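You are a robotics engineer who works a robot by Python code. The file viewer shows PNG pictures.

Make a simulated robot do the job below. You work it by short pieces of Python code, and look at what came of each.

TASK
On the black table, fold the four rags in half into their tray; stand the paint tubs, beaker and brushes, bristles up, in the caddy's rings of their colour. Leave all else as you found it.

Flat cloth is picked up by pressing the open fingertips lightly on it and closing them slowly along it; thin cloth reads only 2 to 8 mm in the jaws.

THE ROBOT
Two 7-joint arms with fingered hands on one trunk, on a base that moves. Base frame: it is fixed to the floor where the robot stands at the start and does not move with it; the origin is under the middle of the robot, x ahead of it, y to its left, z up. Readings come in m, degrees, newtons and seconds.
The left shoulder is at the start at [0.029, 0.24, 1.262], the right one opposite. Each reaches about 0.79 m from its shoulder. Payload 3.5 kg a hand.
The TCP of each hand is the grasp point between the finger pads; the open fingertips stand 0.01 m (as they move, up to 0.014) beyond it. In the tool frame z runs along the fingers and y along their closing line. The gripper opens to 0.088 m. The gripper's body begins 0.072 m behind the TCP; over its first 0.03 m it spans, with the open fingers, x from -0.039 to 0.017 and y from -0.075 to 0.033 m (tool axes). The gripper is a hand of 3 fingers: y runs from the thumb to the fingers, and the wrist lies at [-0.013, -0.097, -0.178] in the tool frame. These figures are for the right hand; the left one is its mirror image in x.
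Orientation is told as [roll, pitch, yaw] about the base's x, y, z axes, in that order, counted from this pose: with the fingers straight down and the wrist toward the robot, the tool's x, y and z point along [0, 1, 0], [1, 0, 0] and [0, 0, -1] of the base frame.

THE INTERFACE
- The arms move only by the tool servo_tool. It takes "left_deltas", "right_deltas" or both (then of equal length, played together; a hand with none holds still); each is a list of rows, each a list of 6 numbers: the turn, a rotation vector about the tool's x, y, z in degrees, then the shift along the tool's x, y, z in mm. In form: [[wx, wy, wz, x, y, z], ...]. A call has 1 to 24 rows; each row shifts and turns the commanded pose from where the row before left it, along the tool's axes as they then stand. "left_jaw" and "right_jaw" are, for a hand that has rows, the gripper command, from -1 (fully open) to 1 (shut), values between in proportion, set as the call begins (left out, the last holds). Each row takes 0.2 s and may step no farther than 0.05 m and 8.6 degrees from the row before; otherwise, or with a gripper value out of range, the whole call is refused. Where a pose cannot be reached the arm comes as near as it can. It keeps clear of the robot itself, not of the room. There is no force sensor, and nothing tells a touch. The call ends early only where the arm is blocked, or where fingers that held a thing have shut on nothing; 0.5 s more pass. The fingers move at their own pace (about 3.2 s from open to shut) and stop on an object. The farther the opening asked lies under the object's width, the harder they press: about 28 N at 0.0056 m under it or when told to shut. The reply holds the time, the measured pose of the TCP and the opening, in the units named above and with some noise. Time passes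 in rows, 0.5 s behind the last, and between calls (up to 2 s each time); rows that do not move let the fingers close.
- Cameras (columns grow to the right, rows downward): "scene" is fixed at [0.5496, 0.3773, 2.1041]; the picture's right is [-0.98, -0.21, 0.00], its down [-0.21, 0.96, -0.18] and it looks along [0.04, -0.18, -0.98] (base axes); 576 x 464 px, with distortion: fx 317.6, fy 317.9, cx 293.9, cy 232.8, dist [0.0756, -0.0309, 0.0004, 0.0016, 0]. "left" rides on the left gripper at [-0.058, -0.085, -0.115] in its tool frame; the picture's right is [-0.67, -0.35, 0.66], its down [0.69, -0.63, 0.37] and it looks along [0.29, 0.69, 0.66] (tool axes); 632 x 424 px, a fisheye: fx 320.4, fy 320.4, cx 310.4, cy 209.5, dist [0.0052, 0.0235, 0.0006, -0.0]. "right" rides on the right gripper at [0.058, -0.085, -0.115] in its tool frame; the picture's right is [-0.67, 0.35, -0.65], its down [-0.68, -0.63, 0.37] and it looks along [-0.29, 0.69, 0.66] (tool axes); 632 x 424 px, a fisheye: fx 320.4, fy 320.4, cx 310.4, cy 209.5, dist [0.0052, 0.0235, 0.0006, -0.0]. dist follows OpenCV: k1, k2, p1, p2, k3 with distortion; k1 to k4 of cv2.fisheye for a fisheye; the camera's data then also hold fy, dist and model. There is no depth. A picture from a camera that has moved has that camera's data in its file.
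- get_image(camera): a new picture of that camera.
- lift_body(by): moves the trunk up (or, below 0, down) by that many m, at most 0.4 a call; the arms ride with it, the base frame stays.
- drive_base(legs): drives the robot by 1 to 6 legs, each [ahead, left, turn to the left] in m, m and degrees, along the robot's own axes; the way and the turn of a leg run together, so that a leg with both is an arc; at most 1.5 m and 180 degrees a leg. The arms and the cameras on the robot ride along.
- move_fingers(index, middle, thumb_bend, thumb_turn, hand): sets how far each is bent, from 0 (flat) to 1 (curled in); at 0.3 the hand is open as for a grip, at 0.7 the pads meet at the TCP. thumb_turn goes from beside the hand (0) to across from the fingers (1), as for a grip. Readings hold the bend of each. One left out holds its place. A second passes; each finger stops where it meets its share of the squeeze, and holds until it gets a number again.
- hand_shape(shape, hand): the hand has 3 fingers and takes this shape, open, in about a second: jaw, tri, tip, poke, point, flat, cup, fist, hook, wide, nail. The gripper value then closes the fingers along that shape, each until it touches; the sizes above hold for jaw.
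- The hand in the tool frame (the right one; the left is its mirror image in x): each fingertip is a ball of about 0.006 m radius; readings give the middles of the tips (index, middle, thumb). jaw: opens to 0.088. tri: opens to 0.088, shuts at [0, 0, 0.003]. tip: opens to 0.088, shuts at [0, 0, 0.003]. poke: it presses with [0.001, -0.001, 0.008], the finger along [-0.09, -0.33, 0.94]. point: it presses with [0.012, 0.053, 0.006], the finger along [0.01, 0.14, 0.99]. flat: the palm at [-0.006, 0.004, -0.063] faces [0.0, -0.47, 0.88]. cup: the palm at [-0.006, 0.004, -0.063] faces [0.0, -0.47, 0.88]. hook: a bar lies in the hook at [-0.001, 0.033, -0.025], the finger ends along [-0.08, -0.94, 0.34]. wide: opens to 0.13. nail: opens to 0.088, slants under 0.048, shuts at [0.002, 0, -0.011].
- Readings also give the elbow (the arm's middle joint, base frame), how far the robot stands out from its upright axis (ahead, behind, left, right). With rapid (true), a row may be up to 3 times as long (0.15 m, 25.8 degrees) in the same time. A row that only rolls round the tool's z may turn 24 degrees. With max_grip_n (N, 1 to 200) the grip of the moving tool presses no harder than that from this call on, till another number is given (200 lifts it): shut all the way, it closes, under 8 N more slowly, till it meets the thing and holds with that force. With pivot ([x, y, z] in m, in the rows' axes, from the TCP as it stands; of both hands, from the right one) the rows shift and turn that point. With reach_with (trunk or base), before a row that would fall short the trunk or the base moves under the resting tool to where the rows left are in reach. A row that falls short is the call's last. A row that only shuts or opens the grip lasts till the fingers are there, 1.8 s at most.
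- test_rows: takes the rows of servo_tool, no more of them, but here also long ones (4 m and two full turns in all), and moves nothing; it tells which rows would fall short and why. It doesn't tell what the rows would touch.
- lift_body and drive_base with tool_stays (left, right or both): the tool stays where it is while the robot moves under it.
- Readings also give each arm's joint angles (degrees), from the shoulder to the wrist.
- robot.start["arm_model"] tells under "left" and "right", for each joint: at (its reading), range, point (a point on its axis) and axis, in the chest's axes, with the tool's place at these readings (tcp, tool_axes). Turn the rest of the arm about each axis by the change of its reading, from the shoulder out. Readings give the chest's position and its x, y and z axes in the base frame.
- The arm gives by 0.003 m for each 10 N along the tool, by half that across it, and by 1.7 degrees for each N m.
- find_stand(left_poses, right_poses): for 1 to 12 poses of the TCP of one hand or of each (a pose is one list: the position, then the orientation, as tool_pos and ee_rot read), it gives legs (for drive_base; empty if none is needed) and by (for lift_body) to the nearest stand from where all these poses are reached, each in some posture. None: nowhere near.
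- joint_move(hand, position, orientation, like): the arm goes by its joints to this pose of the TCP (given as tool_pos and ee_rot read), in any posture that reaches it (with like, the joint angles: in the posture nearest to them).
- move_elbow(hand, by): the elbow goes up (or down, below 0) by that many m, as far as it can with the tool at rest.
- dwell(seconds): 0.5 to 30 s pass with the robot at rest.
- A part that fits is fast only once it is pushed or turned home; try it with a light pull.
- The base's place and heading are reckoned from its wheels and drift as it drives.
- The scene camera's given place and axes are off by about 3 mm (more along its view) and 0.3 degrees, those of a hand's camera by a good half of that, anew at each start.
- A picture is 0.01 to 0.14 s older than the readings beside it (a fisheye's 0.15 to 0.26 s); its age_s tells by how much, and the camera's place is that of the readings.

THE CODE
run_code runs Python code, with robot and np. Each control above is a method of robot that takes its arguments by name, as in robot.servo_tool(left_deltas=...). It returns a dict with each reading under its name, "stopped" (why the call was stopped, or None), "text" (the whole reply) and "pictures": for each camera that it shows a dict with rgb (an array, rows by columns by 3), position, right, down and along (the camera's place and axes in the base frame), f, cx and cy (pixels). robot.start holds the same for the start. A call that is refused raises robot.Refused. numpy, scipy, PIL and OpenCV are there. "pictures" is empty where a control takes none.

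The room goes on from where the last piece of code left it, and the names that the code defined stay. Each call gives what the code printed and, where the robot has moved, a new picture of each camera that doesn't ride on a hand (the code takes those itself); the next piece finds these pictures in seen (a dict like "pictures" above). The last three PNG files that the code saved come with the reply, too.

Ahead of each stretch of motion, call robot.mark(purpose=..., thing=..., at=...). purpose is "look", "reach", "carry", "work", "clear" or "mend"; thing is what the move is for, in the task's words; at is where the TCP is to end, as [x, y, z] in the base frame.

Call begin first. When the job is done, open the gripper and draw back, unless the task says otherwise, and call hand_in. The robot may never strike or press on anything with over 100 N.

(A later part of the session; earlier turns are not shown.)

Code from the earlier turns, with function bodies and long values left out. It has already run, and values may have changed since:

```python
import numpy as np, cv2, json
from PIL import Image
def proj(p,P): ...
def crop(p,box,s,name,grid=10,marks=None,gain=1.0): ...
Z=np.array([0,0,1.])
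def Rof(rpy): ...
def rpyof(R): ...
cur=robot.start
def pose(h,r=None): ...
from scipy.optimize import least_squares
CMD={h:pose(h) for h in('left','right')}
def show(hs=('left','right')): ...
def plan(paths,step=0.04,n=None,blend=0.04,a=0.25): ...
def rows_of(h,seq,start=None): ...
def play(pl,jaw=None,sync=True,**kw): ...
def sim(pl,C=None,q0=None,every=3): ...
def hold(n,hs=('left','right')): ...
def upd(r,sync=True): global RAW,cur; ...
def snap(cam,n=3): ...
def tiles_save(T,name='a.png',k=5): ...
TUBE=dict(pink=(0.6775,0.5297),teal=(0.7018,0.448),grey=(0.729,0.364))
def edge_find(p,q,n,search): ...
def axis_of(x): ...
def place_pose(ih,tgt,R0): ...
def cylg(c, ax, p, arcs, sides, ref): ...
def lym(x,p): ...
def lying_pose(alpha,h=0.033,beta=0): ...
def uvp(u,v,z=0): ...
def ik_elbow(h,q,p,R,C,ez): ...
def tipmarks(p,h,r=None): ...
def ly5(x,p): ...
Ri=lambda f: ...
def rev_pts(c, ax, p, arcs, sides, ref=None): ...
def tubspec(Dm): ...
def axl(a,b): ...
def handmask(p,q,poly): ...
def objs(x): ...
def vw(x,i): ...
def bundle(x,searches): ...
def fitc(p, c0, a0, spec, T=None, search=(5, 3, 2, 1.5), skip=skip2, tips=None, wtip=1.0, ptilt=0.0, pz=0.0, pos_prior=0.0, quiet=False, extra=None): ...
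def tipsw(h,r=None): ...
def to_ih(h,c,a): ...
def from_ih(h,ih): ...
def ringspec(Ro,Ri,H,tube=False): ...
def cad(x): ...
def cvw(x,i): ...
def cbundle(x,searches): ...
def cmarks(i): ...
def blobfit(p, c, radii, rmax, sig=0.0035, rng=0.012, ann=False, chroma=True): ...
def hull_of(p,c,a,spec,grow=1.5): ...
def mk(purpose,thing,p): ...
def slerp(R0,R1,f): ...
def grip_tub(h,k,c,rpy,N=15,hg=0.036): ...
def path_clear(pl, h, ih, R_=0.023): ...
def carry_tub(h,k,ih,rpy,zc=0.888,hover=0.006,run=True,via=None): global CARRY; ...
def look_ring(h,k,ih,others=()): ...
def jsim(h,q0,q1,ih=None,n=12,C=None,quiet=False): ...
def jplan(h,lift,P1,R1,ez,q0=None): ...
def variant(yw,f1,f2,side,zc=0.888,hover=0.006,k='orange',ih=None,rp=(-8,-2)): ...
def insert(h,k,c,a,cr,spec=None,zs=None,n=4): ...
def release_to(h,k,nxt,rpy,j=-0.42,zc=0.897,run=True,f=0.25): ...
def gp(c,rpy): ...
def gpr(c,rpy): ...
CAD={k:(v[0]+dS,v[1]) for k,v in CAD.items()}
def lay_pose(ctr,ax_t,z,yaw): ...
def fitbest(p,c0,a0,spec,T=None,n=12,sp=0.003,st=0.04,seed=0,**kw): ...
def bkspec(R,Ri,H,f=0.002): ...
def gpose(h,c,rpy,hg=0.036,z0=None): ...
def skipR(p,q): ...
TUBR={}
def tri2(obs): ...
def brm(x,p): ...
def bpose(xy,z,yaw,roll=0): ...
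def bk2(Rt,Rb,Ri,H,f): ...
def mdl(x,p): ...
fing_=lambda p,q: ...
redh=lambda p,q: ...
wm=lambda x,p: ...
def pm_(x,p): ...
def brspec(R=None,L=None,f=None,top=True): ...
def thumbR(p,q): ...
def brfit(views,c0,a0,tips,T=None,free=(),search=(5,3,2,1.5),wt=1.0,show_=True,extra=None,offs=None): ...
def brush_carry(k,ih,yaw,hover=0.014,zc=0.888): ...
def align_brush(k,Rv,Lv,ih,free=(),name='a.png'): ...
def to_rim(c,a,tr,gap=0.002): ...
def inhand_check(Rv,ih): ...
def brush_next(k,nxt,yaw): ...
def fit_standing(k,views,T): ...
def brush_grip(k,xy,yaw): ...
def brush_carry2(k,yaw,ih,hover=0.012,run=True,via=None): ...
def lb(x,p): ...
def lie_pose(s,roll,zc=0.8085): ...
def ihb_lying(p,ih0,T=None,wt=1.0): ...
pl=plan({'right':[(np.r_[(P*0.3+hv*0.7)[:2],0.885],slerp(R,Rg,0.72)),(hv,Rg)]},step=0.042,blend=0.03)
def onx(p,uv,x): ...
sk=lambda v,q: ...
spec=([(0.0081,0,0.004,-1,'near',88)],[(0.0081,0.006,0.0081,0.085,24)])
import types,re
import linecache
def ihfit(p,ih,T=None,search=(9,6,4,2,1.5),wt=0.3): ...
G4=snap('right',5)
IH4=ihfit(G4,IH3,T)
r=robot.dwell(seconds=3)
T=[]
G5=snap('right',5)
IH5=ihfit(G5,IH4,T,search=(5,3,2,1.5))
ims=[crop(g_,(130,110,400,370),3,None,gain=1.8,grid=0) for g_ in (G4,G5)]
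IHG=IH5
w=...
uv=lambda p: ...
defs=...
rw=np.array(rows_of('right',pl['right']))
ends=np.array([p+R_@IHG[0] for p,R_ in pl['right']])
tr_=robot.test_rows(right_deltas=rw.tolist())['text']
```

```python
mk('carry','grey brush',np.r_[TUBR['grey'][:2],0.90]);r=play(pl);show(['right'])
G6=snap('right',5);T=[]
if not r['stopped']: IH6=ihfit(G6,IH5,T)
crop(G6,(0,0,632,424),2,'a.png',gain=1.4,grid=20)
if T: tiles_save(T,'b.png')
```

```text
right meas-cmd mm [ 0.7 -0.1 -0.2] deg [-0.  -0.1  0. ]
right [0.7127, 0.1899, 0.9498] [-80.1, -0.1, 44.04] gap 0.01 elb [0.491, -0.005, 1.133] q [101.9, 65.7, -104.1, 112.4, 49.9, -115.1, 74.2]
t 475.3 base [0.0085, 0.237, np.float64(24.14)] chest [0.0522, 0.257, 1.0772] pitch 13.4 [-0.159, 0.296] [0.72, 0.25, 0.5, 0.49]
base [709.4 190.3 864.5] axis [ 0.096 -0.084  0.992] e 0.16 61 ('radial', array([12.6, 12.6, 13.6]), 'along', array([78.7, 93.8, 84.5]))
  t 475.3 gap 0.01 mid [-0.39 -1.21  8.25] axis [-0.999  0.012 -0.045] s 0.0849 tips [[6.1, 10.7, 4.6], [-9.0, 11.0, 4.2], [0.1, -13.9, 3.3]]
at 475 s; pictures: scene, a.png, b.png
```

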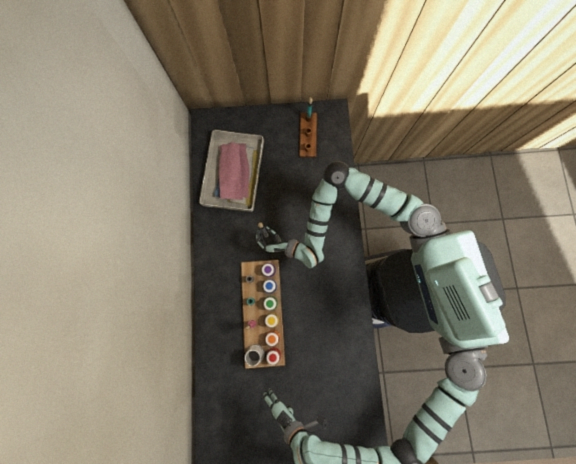

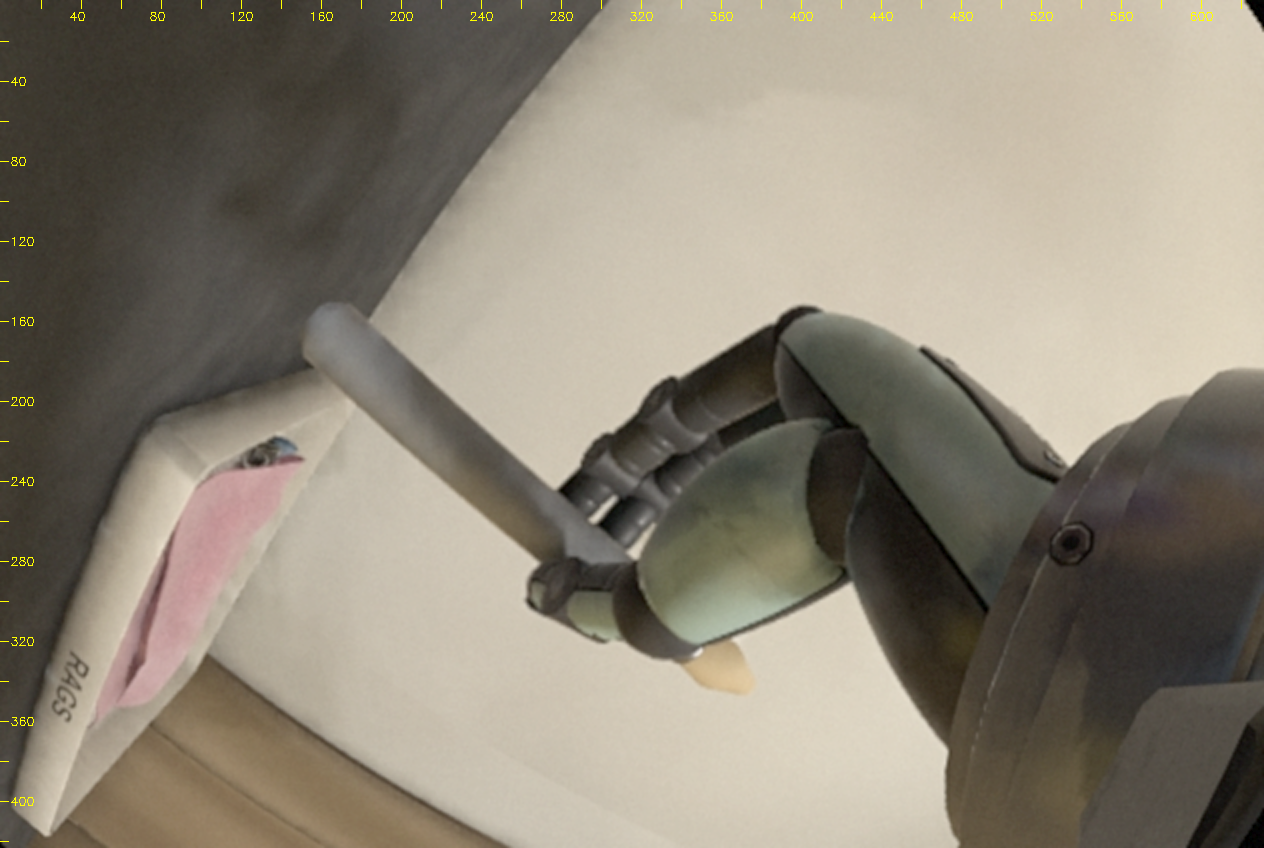

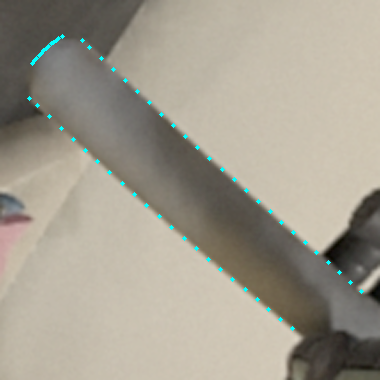

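```python
S=snap('scene',8);Lv=snap('left',8)
c,a=from_ih('right',IH6);P,R=pose('right');tp=tipsw('right')
q=proj(S,P).astype(int);im1=crop(S,(q[0]-25,q[1]-25,q[0]+25,q[1]+25),14,None,grid=0,gain=1.5,marks=proj(S,np.vstack([tp,c+a*0.145])))
q=proj(Lv,P).astype(int);print(q);im2=crop(Lv,(q[0]-50,q[1]-50,q[0]+50,q[1]+50),7,None,grid=0,gain=1.3,marks=proj(Lv,np.vstack([tp,c,c+a*0.15])))
Image.fromarray(np.hstack([im1,im2])).save('b.png')
c5,a5=from_ih('right',IH5);mk5=proj(G6,rev_pts(c5,a5,G6,*spec)[0])
Image.fromarray(np.hstack([crop(G5,(220,200,340,330),6,None,gain=1.9,grid=10,marks=mk5),crop(G6,(220,200,340,330),6,None,gain=1.5,grid=10,marks=mk5)])).save('a.png')
```

```text
[431 -82]
at 475 s; pictures: b.png, a.png
```

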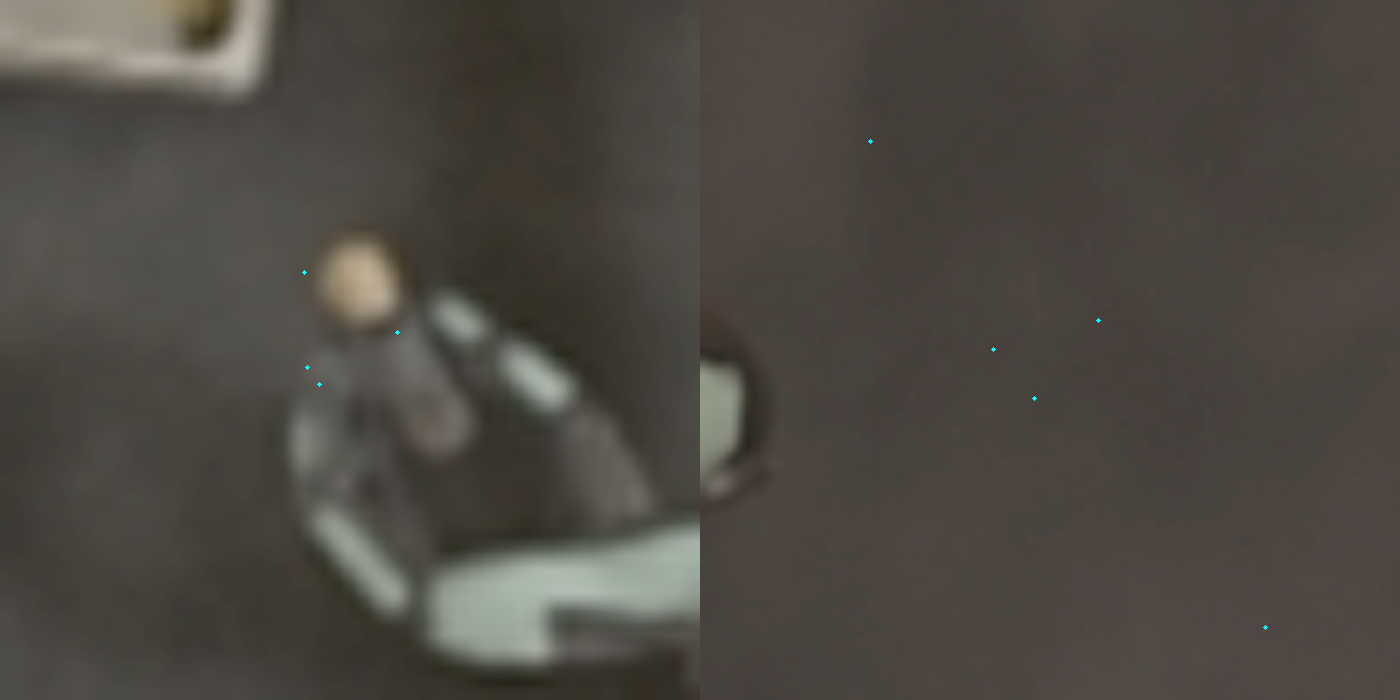

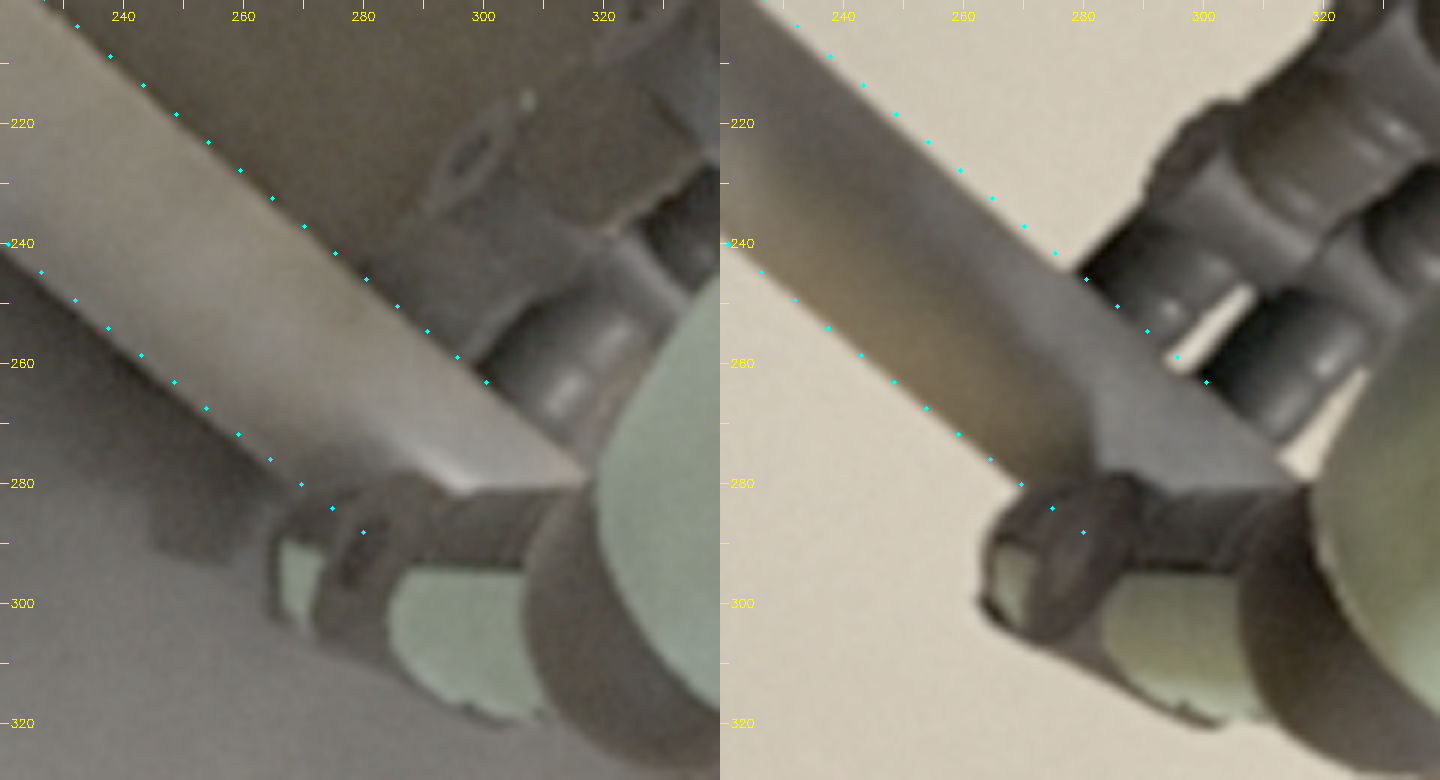

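```python
c,a=from_ih('right',IH6);tp=tipsw('right')
for R_ in (0.0079,0.0078):
    c,a=fitc(G6,c,a,([(R_,0,0.004,-1,'near',88)],[(R_,0.006,R_,0.085,24)]),tips=tp,wtip=0.3,search=(3,2,1.5),skip=sk)
    ih=to_ih('right',c,a);s_=-(ih[0]@ih[1]);print(((ih[0]+s_*ih[1])*1000).round(2),ih[1].round(3),s_)
    if R_==0.0079: IHG=ih
p0,R0=CMD['right'];Pp,Rp=place_pose(IHG,np.r_[TUBR['grey'][:2],0.851+0.009],Rof([-87,0,68]));print(Pp,rpyof(Rp))
pl=plan({'right':[(Pp+np.array([0.004,-0.045,0.012]),Rp),(Pp+np.array([0,-0.006,0.005]),Rp),(Pp,Rp)]},n=13,blend=0.015,a=0.3);o=sim(pl,every=3)
ends=np.array([p+R_@IHG[0] for p,R_ in pl['right']]);print(ends.round(3),path_clear(pl,'right',IHG,0.008))
print(np.array([p+R_@np.array([0.058,-0.085,-0.115]) for p,R_ in pl['right'][::3]]).round(3))
if path_clear(pl,'right',IHG,0.008)>0.007 and max(np.linalg.norm(np.array(rows_of('right',pl['right']))[:,:3],axis=1))<8.5:
    mk('carry','grey brush',Pp-Z*0.043);r=play(pl);show(['right']);print(cur['right_fingertips'])
    G7=snap('right',6);L7=snap('left',6)
    c,a=from_ih('right',IHG)
    crop(G7,(0,0,400,380),3,'a.png',gain=1.4,grid=20,marks=proj(G7,np.vstack([rev_pts(c,a,G7,*spec)[0],rev_pts(np.r_[TUBR['grey'][:2],0.8147],Z,G7,*CAD['grey'][1])[0]])))
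    q=proj(L7,c).astype(int);print(q);crop(L7,(q[0]-60,max(0,q[1]-70),q[0]+60,max(0,q[1]-70)+130),7,'b.png',gain=1.4,grid=10)
```

```text
base [705.1 191.3 865.7] axis [ 0.132 -0.093  0.987] e 0.15 60 ('radial', array([13.2, 13.1, 12.5]), 'along', array([78.3, 93.4, 83.5]))
[-0.16 -2.03  7.14] [-0.999  0.031 -0.013] 0.08408280069231366
base [701.6 192.  866.7] axis [ 0.168 -0.1    0.981] e 0.16 60 ('radial', array([13.4, 13. , 12.1]), 'along', array([78.1, 93.2, 82.8]))
[-0.   -2.25  6.69] [-0.998  0.053  0.018] 0.08358378741630802
[0.728  0.375  0.9441] [-89.2355  -1.7974  68.0351]
right 0 tcp [0.713 0.195 0.95 ] elb [ 0.495 -0.     1.132] v -0.144 q [ 102.   65. -104.  112.   49. -114.   74.] err 0.0001
right 3 tcp [0.719 0.237 0.952] elb [0.499 0.021 1.13 ] v -0.125 q [ 103.   61. -106.  109.   42. -109.   71.] err 0.0000
right 6 tcp [0.727 0.292 0.954] elb [0.503 0.049 1.129] v -0.099 q [ 104.   56. -108.  105.   32. -100.   67.] err 0.0000
right 9 tcp [0.73  0.347 0.953] elb [0.504 0.084 1.124] v -0.065 q [ 105.   49. -110.   98.   26.  -94.   65.] err 0.0000
right 12 tcp [0.728 0.375 0.944] elb [0.503 0.111 1.112] v -0.039 q [ 104.   44. -109.   93.   27.  -94.   65.] err 0.0001
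[[0.705 0.196 0.866]
 [0.708 0.205 0.866]
 [0.711 0.219 0.867]
 [0.715 0.236 0.868]
 [0.72  0.253 0.868]
 [0.724 0.271 0.869]
 [0.728 0.288 0.87 ]
 [0.733 0.306 0.871]
 [0.737 0.323 0.871]
 [0.736 0.342 0.869]
 [0.735 0.357 0.866]
 [0.734 0.366 0.863]
 [0.734 0.37  0.86 ]] 0.009
[[0.566 0.222 0.912]
 [0.571 0.245 0.907]
 [0.583 0.275 0.901]
 [0.592 0.313 0.894]
 [0.59  0.341 0.885]]
right meas-cmd mm [ 0.5569 -0.7098  0.0172] deg [-0.2 -0.2 -0.2]
right [0.7286, 0.3743, 0.9441] [-89.5, -1.7, 67.84] gap 0.0119 elb [0.5, 0.107, 1.112] q [104.0, 43.8, -108.1, 93.0, 27.4, -94.7, 64.3]
t 478.8 base [0.0085, 0.237, np.float64(24.14)] chest [0.0524, 0.2577, 1.0771] pitch 13.5 [-0.159, 0.296] [0.73, 0.25, 0.5, 0.39]
[[0.0061, 0.0107, 0.0046], [-0.0092, 0.0106, 0.0026], [0.0002, -0.0146, 0.0021]]
[416  21]
at 479 s; pictures: scene, a.png, b.png
```

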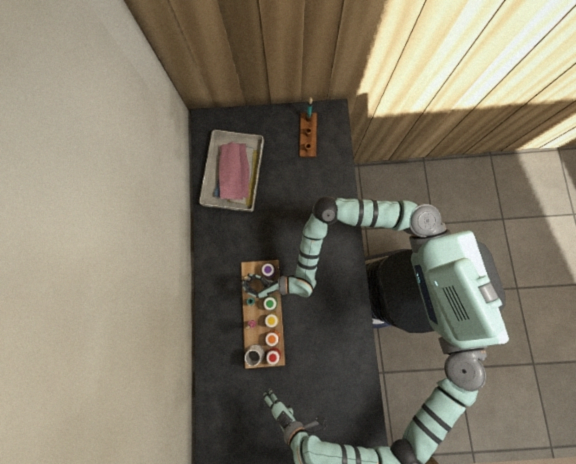

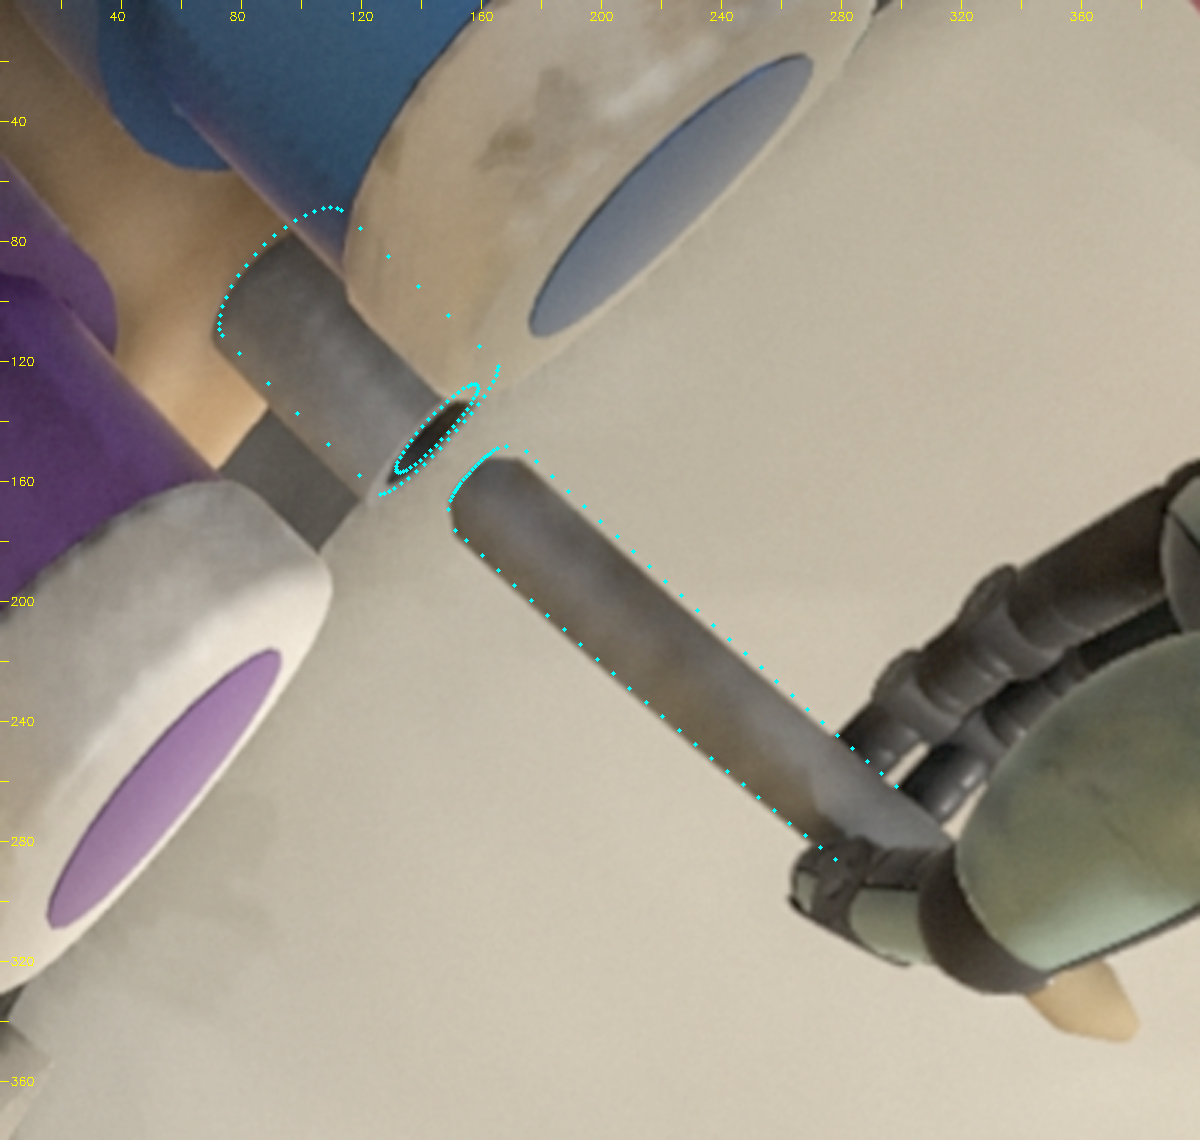

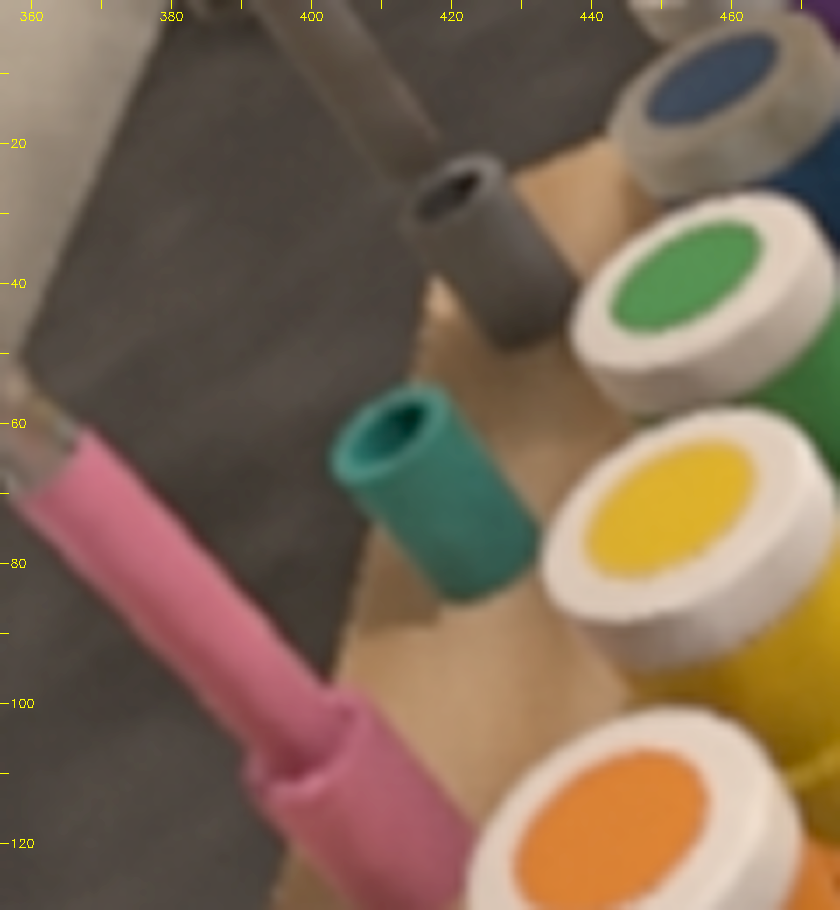

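```python
L7=snap('left',24);G7=snap('right',10)
def polym(poly): return lambda v,q:handmask(v,q,poly)
blue_m=polym([[0,0],[60,30],[97,73],[114,86],[117,100],[135,120],[152,133],[175,125],[300,0]])
T=[];z0=0.8147;sp=CAD['grey'][1]
tr,_=fitc(G7,np.r_[TUBR['grey'][:2]+[0.0,-0.0015],z0],Z,sp,search=(4,2.5,1.5,1.5),ptilt=10,pz=1,pos_prior=0.15,extra=blue_m,skip=None,T=T)
tl,_=fitc(L7,np.r_[TUBE['grey']+[-0.001,-0.002],z0],Z,sp,search=(3,2,1.5,1.5),ptilt=10,pz=3,skip=None,T=T,extra=polym([[438,38],[470,20],[470,60],[438,55]]))
tiles_save(T,'b.png')
c,a=from_ih('right',IHG)
L2=dict(L7);L2['position']=L7['position']+tr-tl
im=crop(L2,(380,0,450,60),14,None,grid=10,gain=1,marks=None).astype(float)
im=np.clip((im-45)*3.2,0,255).astype(np.uint8);im=np.ascontiguousarray(im)
for u_,v_ in np.vstack([proj(L2,rev_pts(c,a,L2,*spec)[0]),proj(L2,rev_pts(tr,Z,L2,*sp)[0])]): cv2.circle(im,(int((u_-380+.5)*14),int((v_+.5)*14)),2,(0,255,255),-1)
Image.fromarray(im).save('a.png');print(L7['position'],G7['position'])
```

```text
base [735.5 368.4 814.8] axis [ 0. -0.  1.] e 0.14 64 
base [735.2 371.7 814.7] axis [ 0. -0.  1.] e 0.27 73 
[0.4155 0.7249 1.0561] [0.5865 0.3393 0.8823]
at 479 s; pictures: b.png, a.png
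```

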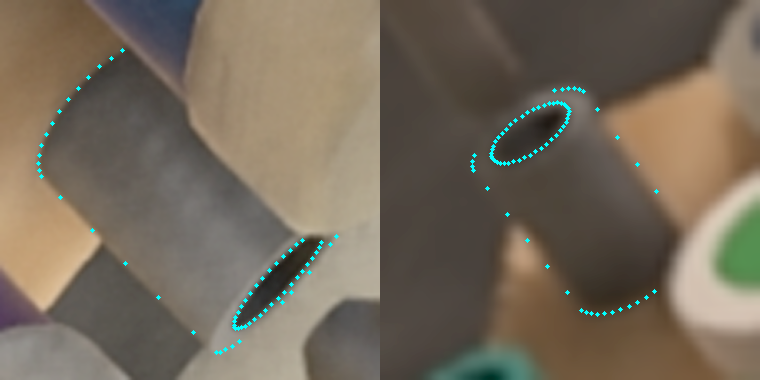

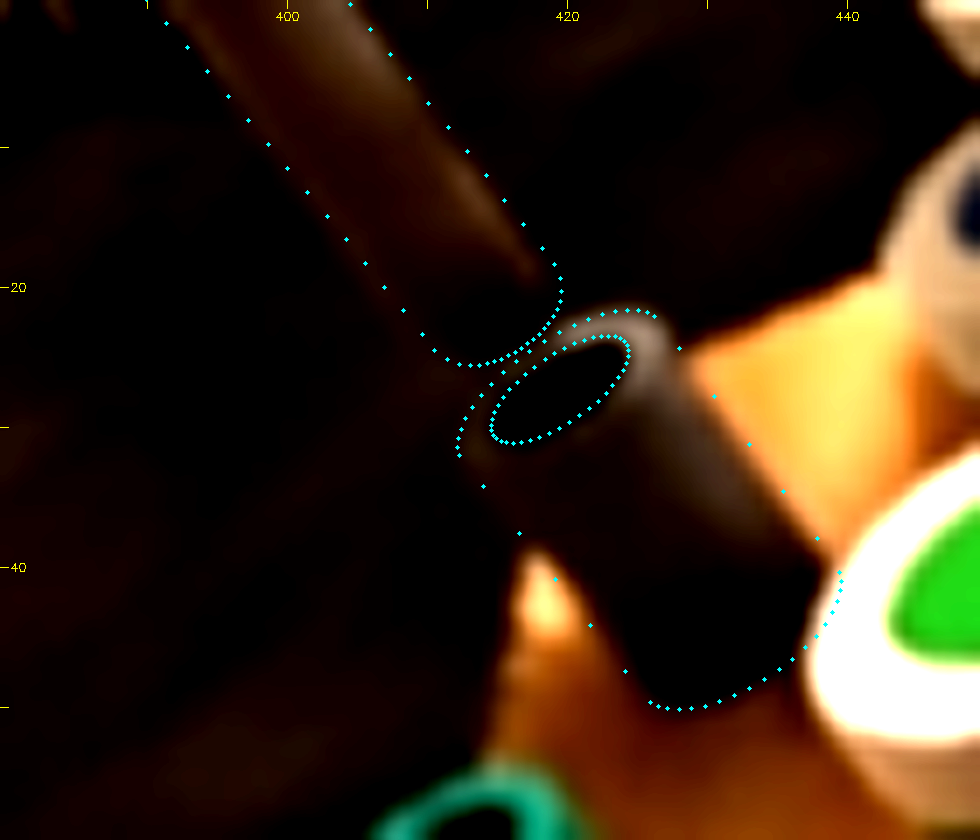

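```python
print(L7['rgb'][5:20:4,388:420:3].astype(int).mean(2).round())
L3={k_:v_ for k_,v_ in L2.items() if k_!='lin2'};L3['rgb']=np.clip((L7['rgb'].astype(float)-35)*3.5,0,255).astype(np.uint8)
def rodfit2(Rv,Lv,c0,a0,tips,tube,T=None,wt=0.3,search=(3,2,1.5,1.5),zmin=None,wR=1.0):
    # handle in two views; each view gets its own edge bias (apparent radius)
    a0=np.array(a0)/np.linalg.norm(a0);vs=[Rv]+([Lv] if Lv is not None else [])
    def un(x,i):
        a=np.r_[a0[:2]/a0[2]+x[3:5]/100,1];R_=0.0081+x[5+i]/1000
        return c0+x[:3]/1000,a/np.linalg.norm(a),([(R_,0,0.004,-1,'near',50)],[(R_,0.007,R_,0.08,30)])
    def rad(x):
        c,a,_=un(x,0);d=tips-c;return np.linalg.norm(d-np.outer(d@a,a),axis=1)*1000,d@a*1000
    x=np.zeros(7)
    for sr in search:
        ob=[]
        for i,v in enumerate(vs):
            c,a,sp_=un(x,i);P_,T_=rev_pts(c,a,v,*sp_);q=proj(v,P_);t=proj(v,P_+T_*1e-4)-q;t/=np.linalg.norm(t,axis=1)[:,None];n=np.c_[-t[:,1],t[:,0]]
            off,g_,ok=edge_find(v,q,n,sr)
            if i==0: ok&=~sk(v,q)
            else: ok&=((P_-c)@a>0.005)
            if zmin: ok&=P_[:,2]>zmin
            ob.append((v,q+off[:,None]*n,n,ok*np.minimum(g_/15,1)))
        def res(y):
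            rr=np.concatenate([((proj(v,rev_pts(*un(y,i)[:2],v,*un(y,i)[2])[0])-e)*n).sum(1)*w for i,(v,e,n,w) in enumerate(ob)]);rr=0.4*np.sign(rr)*np.sqrt(np.log1p((rr/0.4)**2));ra=rad(y)[0]
            return np.r_[rr,wt*((ra[0]+ra[1])/2-ra[2]),wt*(ra[0]-ra[1]),y*np.array([0.01,0.01,0.05,0.01,0.01,wR,wR])]
        s=least_squares(res,x);x=s.x
    c,a,_=un(x,0)
    if T is not None:
        for i,(v,e,n,w) in enumerate(ob):
            q=proj(v,rev_pts(c,a,v,*un(x,i)[2])[0]);qq=q[w>0];cc=(qq.min(0)+qq.max(0))/2;hh=int(np.ptp(qq,axis=0).max()/2+18);x0_,y0_=int(np.clip(cc[0]-hh,0,632-2*hh)),int(np.clip(cc[1]-hh,0,424-2*hh))
            T.append(cv2.resize(crop(v,(x0_,y0_,x0_+2*hh,y0_+2*hh),760/(2*hh),None,grid=0,gain=1.0,marks=qq),(760,760)))
    ih=to_ih('right',c,a);s_=-(ih[0]@ih[1])
    print('end',(c*1000).round(1),'tilt%',(a[:2]*100).round(1),'dR',x[5:].round(2),'radial',rad(x)[0].round(1),'n',[int((w>0).sum()) for v,e,n,w in ob],'mid',((ih[0]+s_*ih[1])*1000).round(1),'s %.4f'%s_,'| tube-end',((tube-c)*1000).round(1))
    return c,a
T=[];c0_,a0_=from_ih('right',IHG);tp=tipsw('right')
c,a=rodfit2(G7,L3,c0_,a0_,tp,tr,T=T)
c_,a_=rodfit2(G7,L3,c,a,tp,tr,wt=0.05)
c_,a_=rodfit2(G7,L3,c,a,tp,tr,wt=1)
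Image.fromarray(np.hstack(T)).save('a.png')
```

```text
[[32. 30. 36. 47. 46. 52. 60. 46. 40. 41. 44.]
 [42. 41. 40. 42. 45. 45. 47. 49. 41. 40. 41.]
 [41. 40. 41. 39. 40. 45. 44. 47. 56. 44. 38.]
 [38. 38. 38. 38. 39. 41. 45. 44. 46. 50. 38.]]
end [737.4 368.9 859.9] tilt% [-5.3  0.2] dR [-0.23  0.45] radial [14.1 14.  12. ] n [70, 27] mid [-0.4 -3.3  6. ] s 0.0846 | tube-end [ -1.9  -0.5 -45.1]
end [738.  369.  859.9] tilt% [-7.6 -0.4] dR [-0.25  0.54] radial [14.8 14.8 10.9] n [70, 27] mid [-0.4 -4.1  4.9] s 0.0847 | tube-end [ -2.4  -0.6 -45.1]
end [736.9 368.8 859.9] tilt% [-2.9  0.6] dR [-0.21  0.34] radial [13.6 13.5 13.2] n [71, 27] mid [-0.3 -2.4  7.3] s 0.0845 | tube-end [ -1.4  -0.4 -45.1]
at 479 s; pictures: a.png
```

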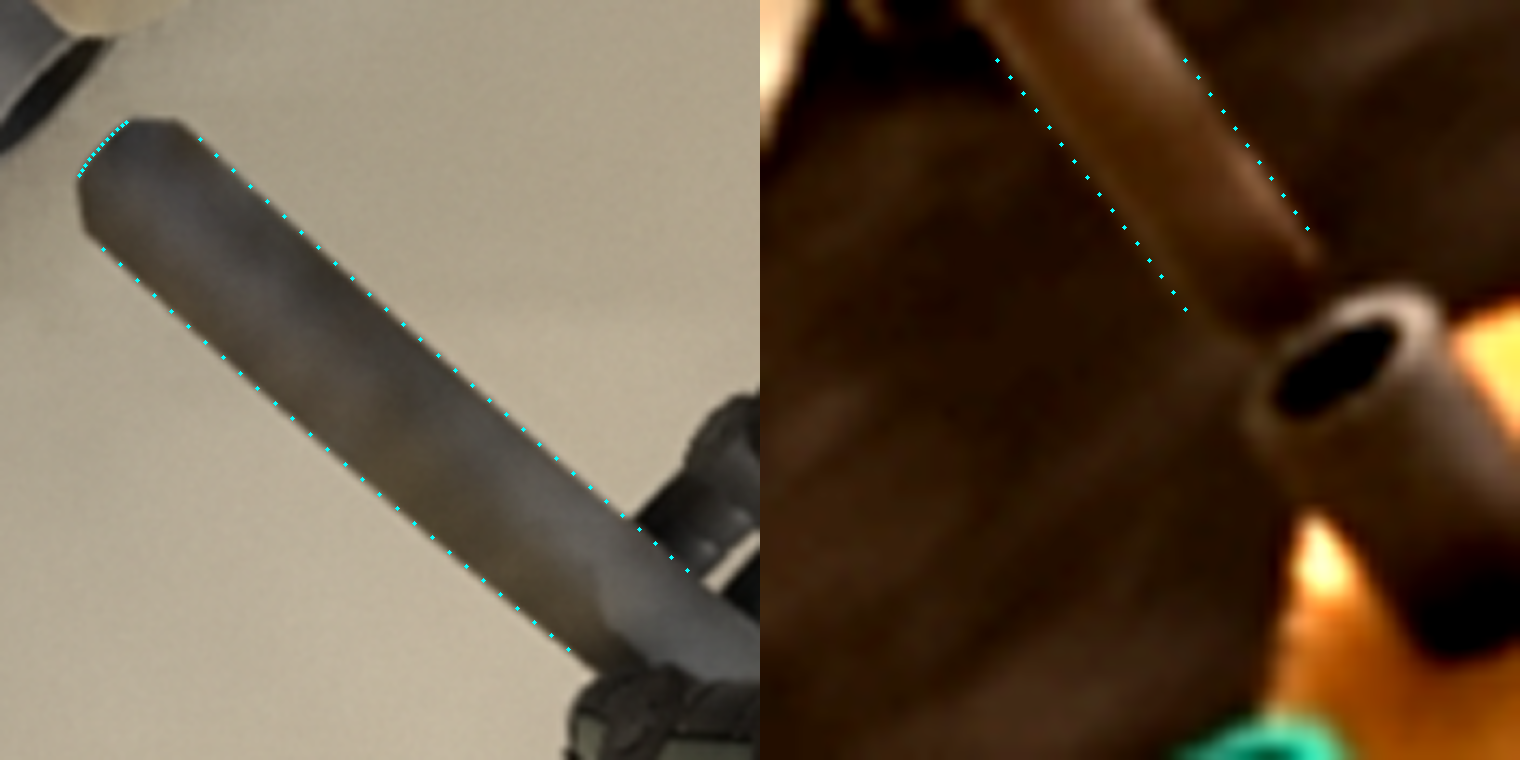

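```python
a=a+np.array([0.006,0,0]);a/=np.linalg.norm(a);c=c+np.array([-0.0001,0,0])
IHG=to_ih('right',c,a);Pm,Rm=pose('right');p0,R0=CMD['right']
Pp,Rp=place_pose(IHG,np.r_[tr[:2],0.851-0.011],Rm)
# apply as a change of the command, keeping half of the present lag
dR=Rp@Rm.T;Rn=dR@R0;Pn=p0+(Pp-Pm)+(Pm-p0)*0.3;print(((Pn-p0)*1000).round(1),rpyof(Rn))
seq=[]
for f,fz in ((0.35,0.05),(0.8,0.17),(1,0.35),(1,0.58),(1,0.82),(1,1)):
    Rf=slerp(R0,Rn,f);e0=p0+R0@IHG[0];e1=Pn+Rn@IHG[0];ef=np.r_[e0[:2]+(e1-e0)[:2]*f,e0[2]+(e1-e0)[2]*fz];seq.append((ef-Rf@IHG[0],Rf))
mk('carry','grey brush',Pn-Z*0.022);r=play({'right':seq});show(['right']);print(cur['right_fingertips'])
G8=snap('right',8);L8=snap('left',10);c,a=from_ih('right',IHG)
c8,a8=rodfit2(G8,None,c,a,tipsw('right'),tr,zmin=0.857,wR=4)
im1=crop(G8,(40,60,400,400),2.5,None,gain=1.3,grid=20,marks=proj(G8,rev_pts(c,a,G8,*spec)[0]))
im2=crop(L8,(370,0,460,85),10,None,gain=1.6,grid=10)
Image.fromarray(np.hstack([im1,im2])).save('a.png')
```

```text
[  2.4  -0.8 -19.5] [-86.67    -0.8818  67.9751]
right meas-cmd mm [ 1.0955 -1.4688 -0.0529] deg [-0.1  0.  -0.2]
right [0.7315, 0.3727, 0.9245] [-86.7, -0.8, 67.74] gap 0.0119 elb [0.501, 0.107, 1.104] q [102.6, 43.4, -107.9, 91.7, 27.4, -92.0, 64.0]
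t 480.3 base [0.0085, 0.237, np.float64(24.14)] chest [0.0524, 0.2577, 1.077] pitch 13.5 [-0.159, 0.296] [0.73, 0.25, 0.5, 0.4]
[[0.0061, 0.0107, 0.0046], [-0.0092, 0.0106, 0.0026], [0.0002, -0.0146, 0.0021]]
end [741.6 369.  839.9] tilt% [-4.9 -1.3] dR [-0.01  0.  ] radial [13.2 13.5 13.4] n [51] mid [-0.7 -2.2  7.3] s 0.0849 | tube-end [ -6.   -0.6 -25.1]
at 480 s; pictures: scene, a.png
```

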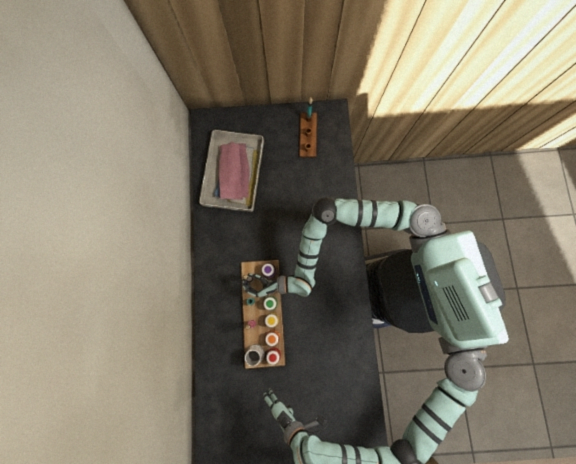

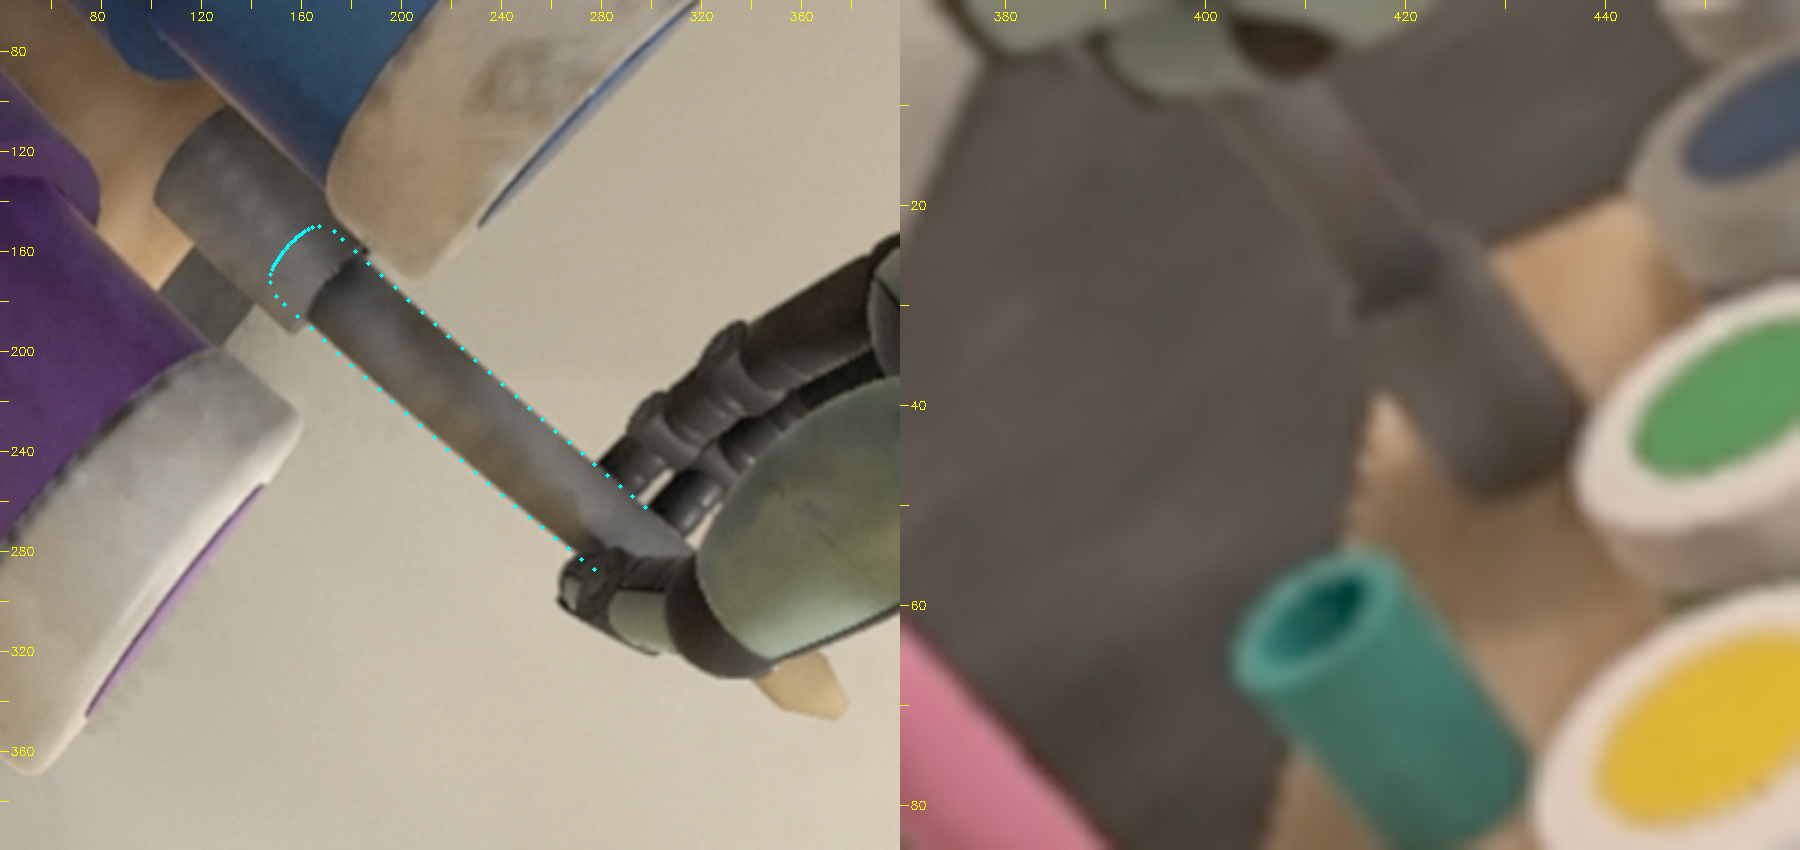

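```python
p0,R0=CMD['right'];dP=np.array([-0.0007,0.0007,-0.0215])
mk('carry','grey brush',p0+dP)
r=play({'right':[(p0+dP*f,R0) for f in (0.14,0.4,0.68,0.9,1)]});show(['right']);print(cur['right_fingertips'])
G9=snap('right',6);L9=snap('left',6);c,a=from_ih('right',IHG);print(c)
im1=crop(G9,(40,60,400,400),2.5,None,gain=1.3,grid=20,marks=proj(G9,rev_pts(c,a,G9,*spec)[0]))
im2=crop(L9,(370,0,570,170),5,None,gain=1.6,grid=10)
Image.fromarray(np.hstack([im1,im2])).save('a.png')
ok_=(not r['stopped']) and abs(pose('right')[0][2]-CMD['right'][0][2])<0.0015 and cur['right_finger_gap']>0.006
if ok_:
    mk('clear','grey brush',CMD['right'][0]+np.array([-0.04,0.016,0.05]));play(hold(1,('right',)),jaw=0.2);show(['right'])
    G10=snap('right',6);L10=snap('left',6)
    Image.fromarray(np.hstack([crop(G10,(40,60,400,400),2.5,None,gain=1.3,grid=20),crop(L10,(370,0,570,170),5,None,gain=1.6,grid=10)])).save('b.png')
```

```text
right meas-cmd mm [ 1.3955 -1.6688 -0.8529] deg [-0.2  0.  -0.2]
right [0.7311, 0.3732, 0.9022] [-86.7, -0.7, 67.74] gap 0.0119 elb [0.5, 0.114, 1.092] q [100.6, 41.4, -109.2, 89.3, 26.0, -92.3, 66.2]
t 481.7 base [0.0085, 0.237, np.float64(24.14)] chest [0.0523, 0.2576, 1.0778] pitch 13.4 [-0.159, 0.296] [0.73, 0.25, 0.5, 0.39]
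[[0.0061, 0.0107, 0.0046], [-0.0092, 0.0106, 0.0026], [0.0002, -0.0146, 0.0021]]
[0.7355 0.3679 0.8176]
right meas-cmd mm [ 1.1955 -1.5688 -0.2529] deg [-0.2  0.  -0.2]
right [0.7309, 0.3733, 0.9028] [-86.7, -0.7, 67.74] gap 0.0351 elb [0.5, 0.113, 1.092] q [100.6, 41.4, -109.2, 89.4, 26.0, -92.3, 66.2]
t 483.2 base [0.0085, 0.237, np.float64(24.14)] chest [0.052, 0.2576, 1.0778] pitch 13.4 [-0.159, 0.296] [0.74, 0.25, 0.5, 0.39]
at 483 s; pictures: scene, a.png, b.png
```

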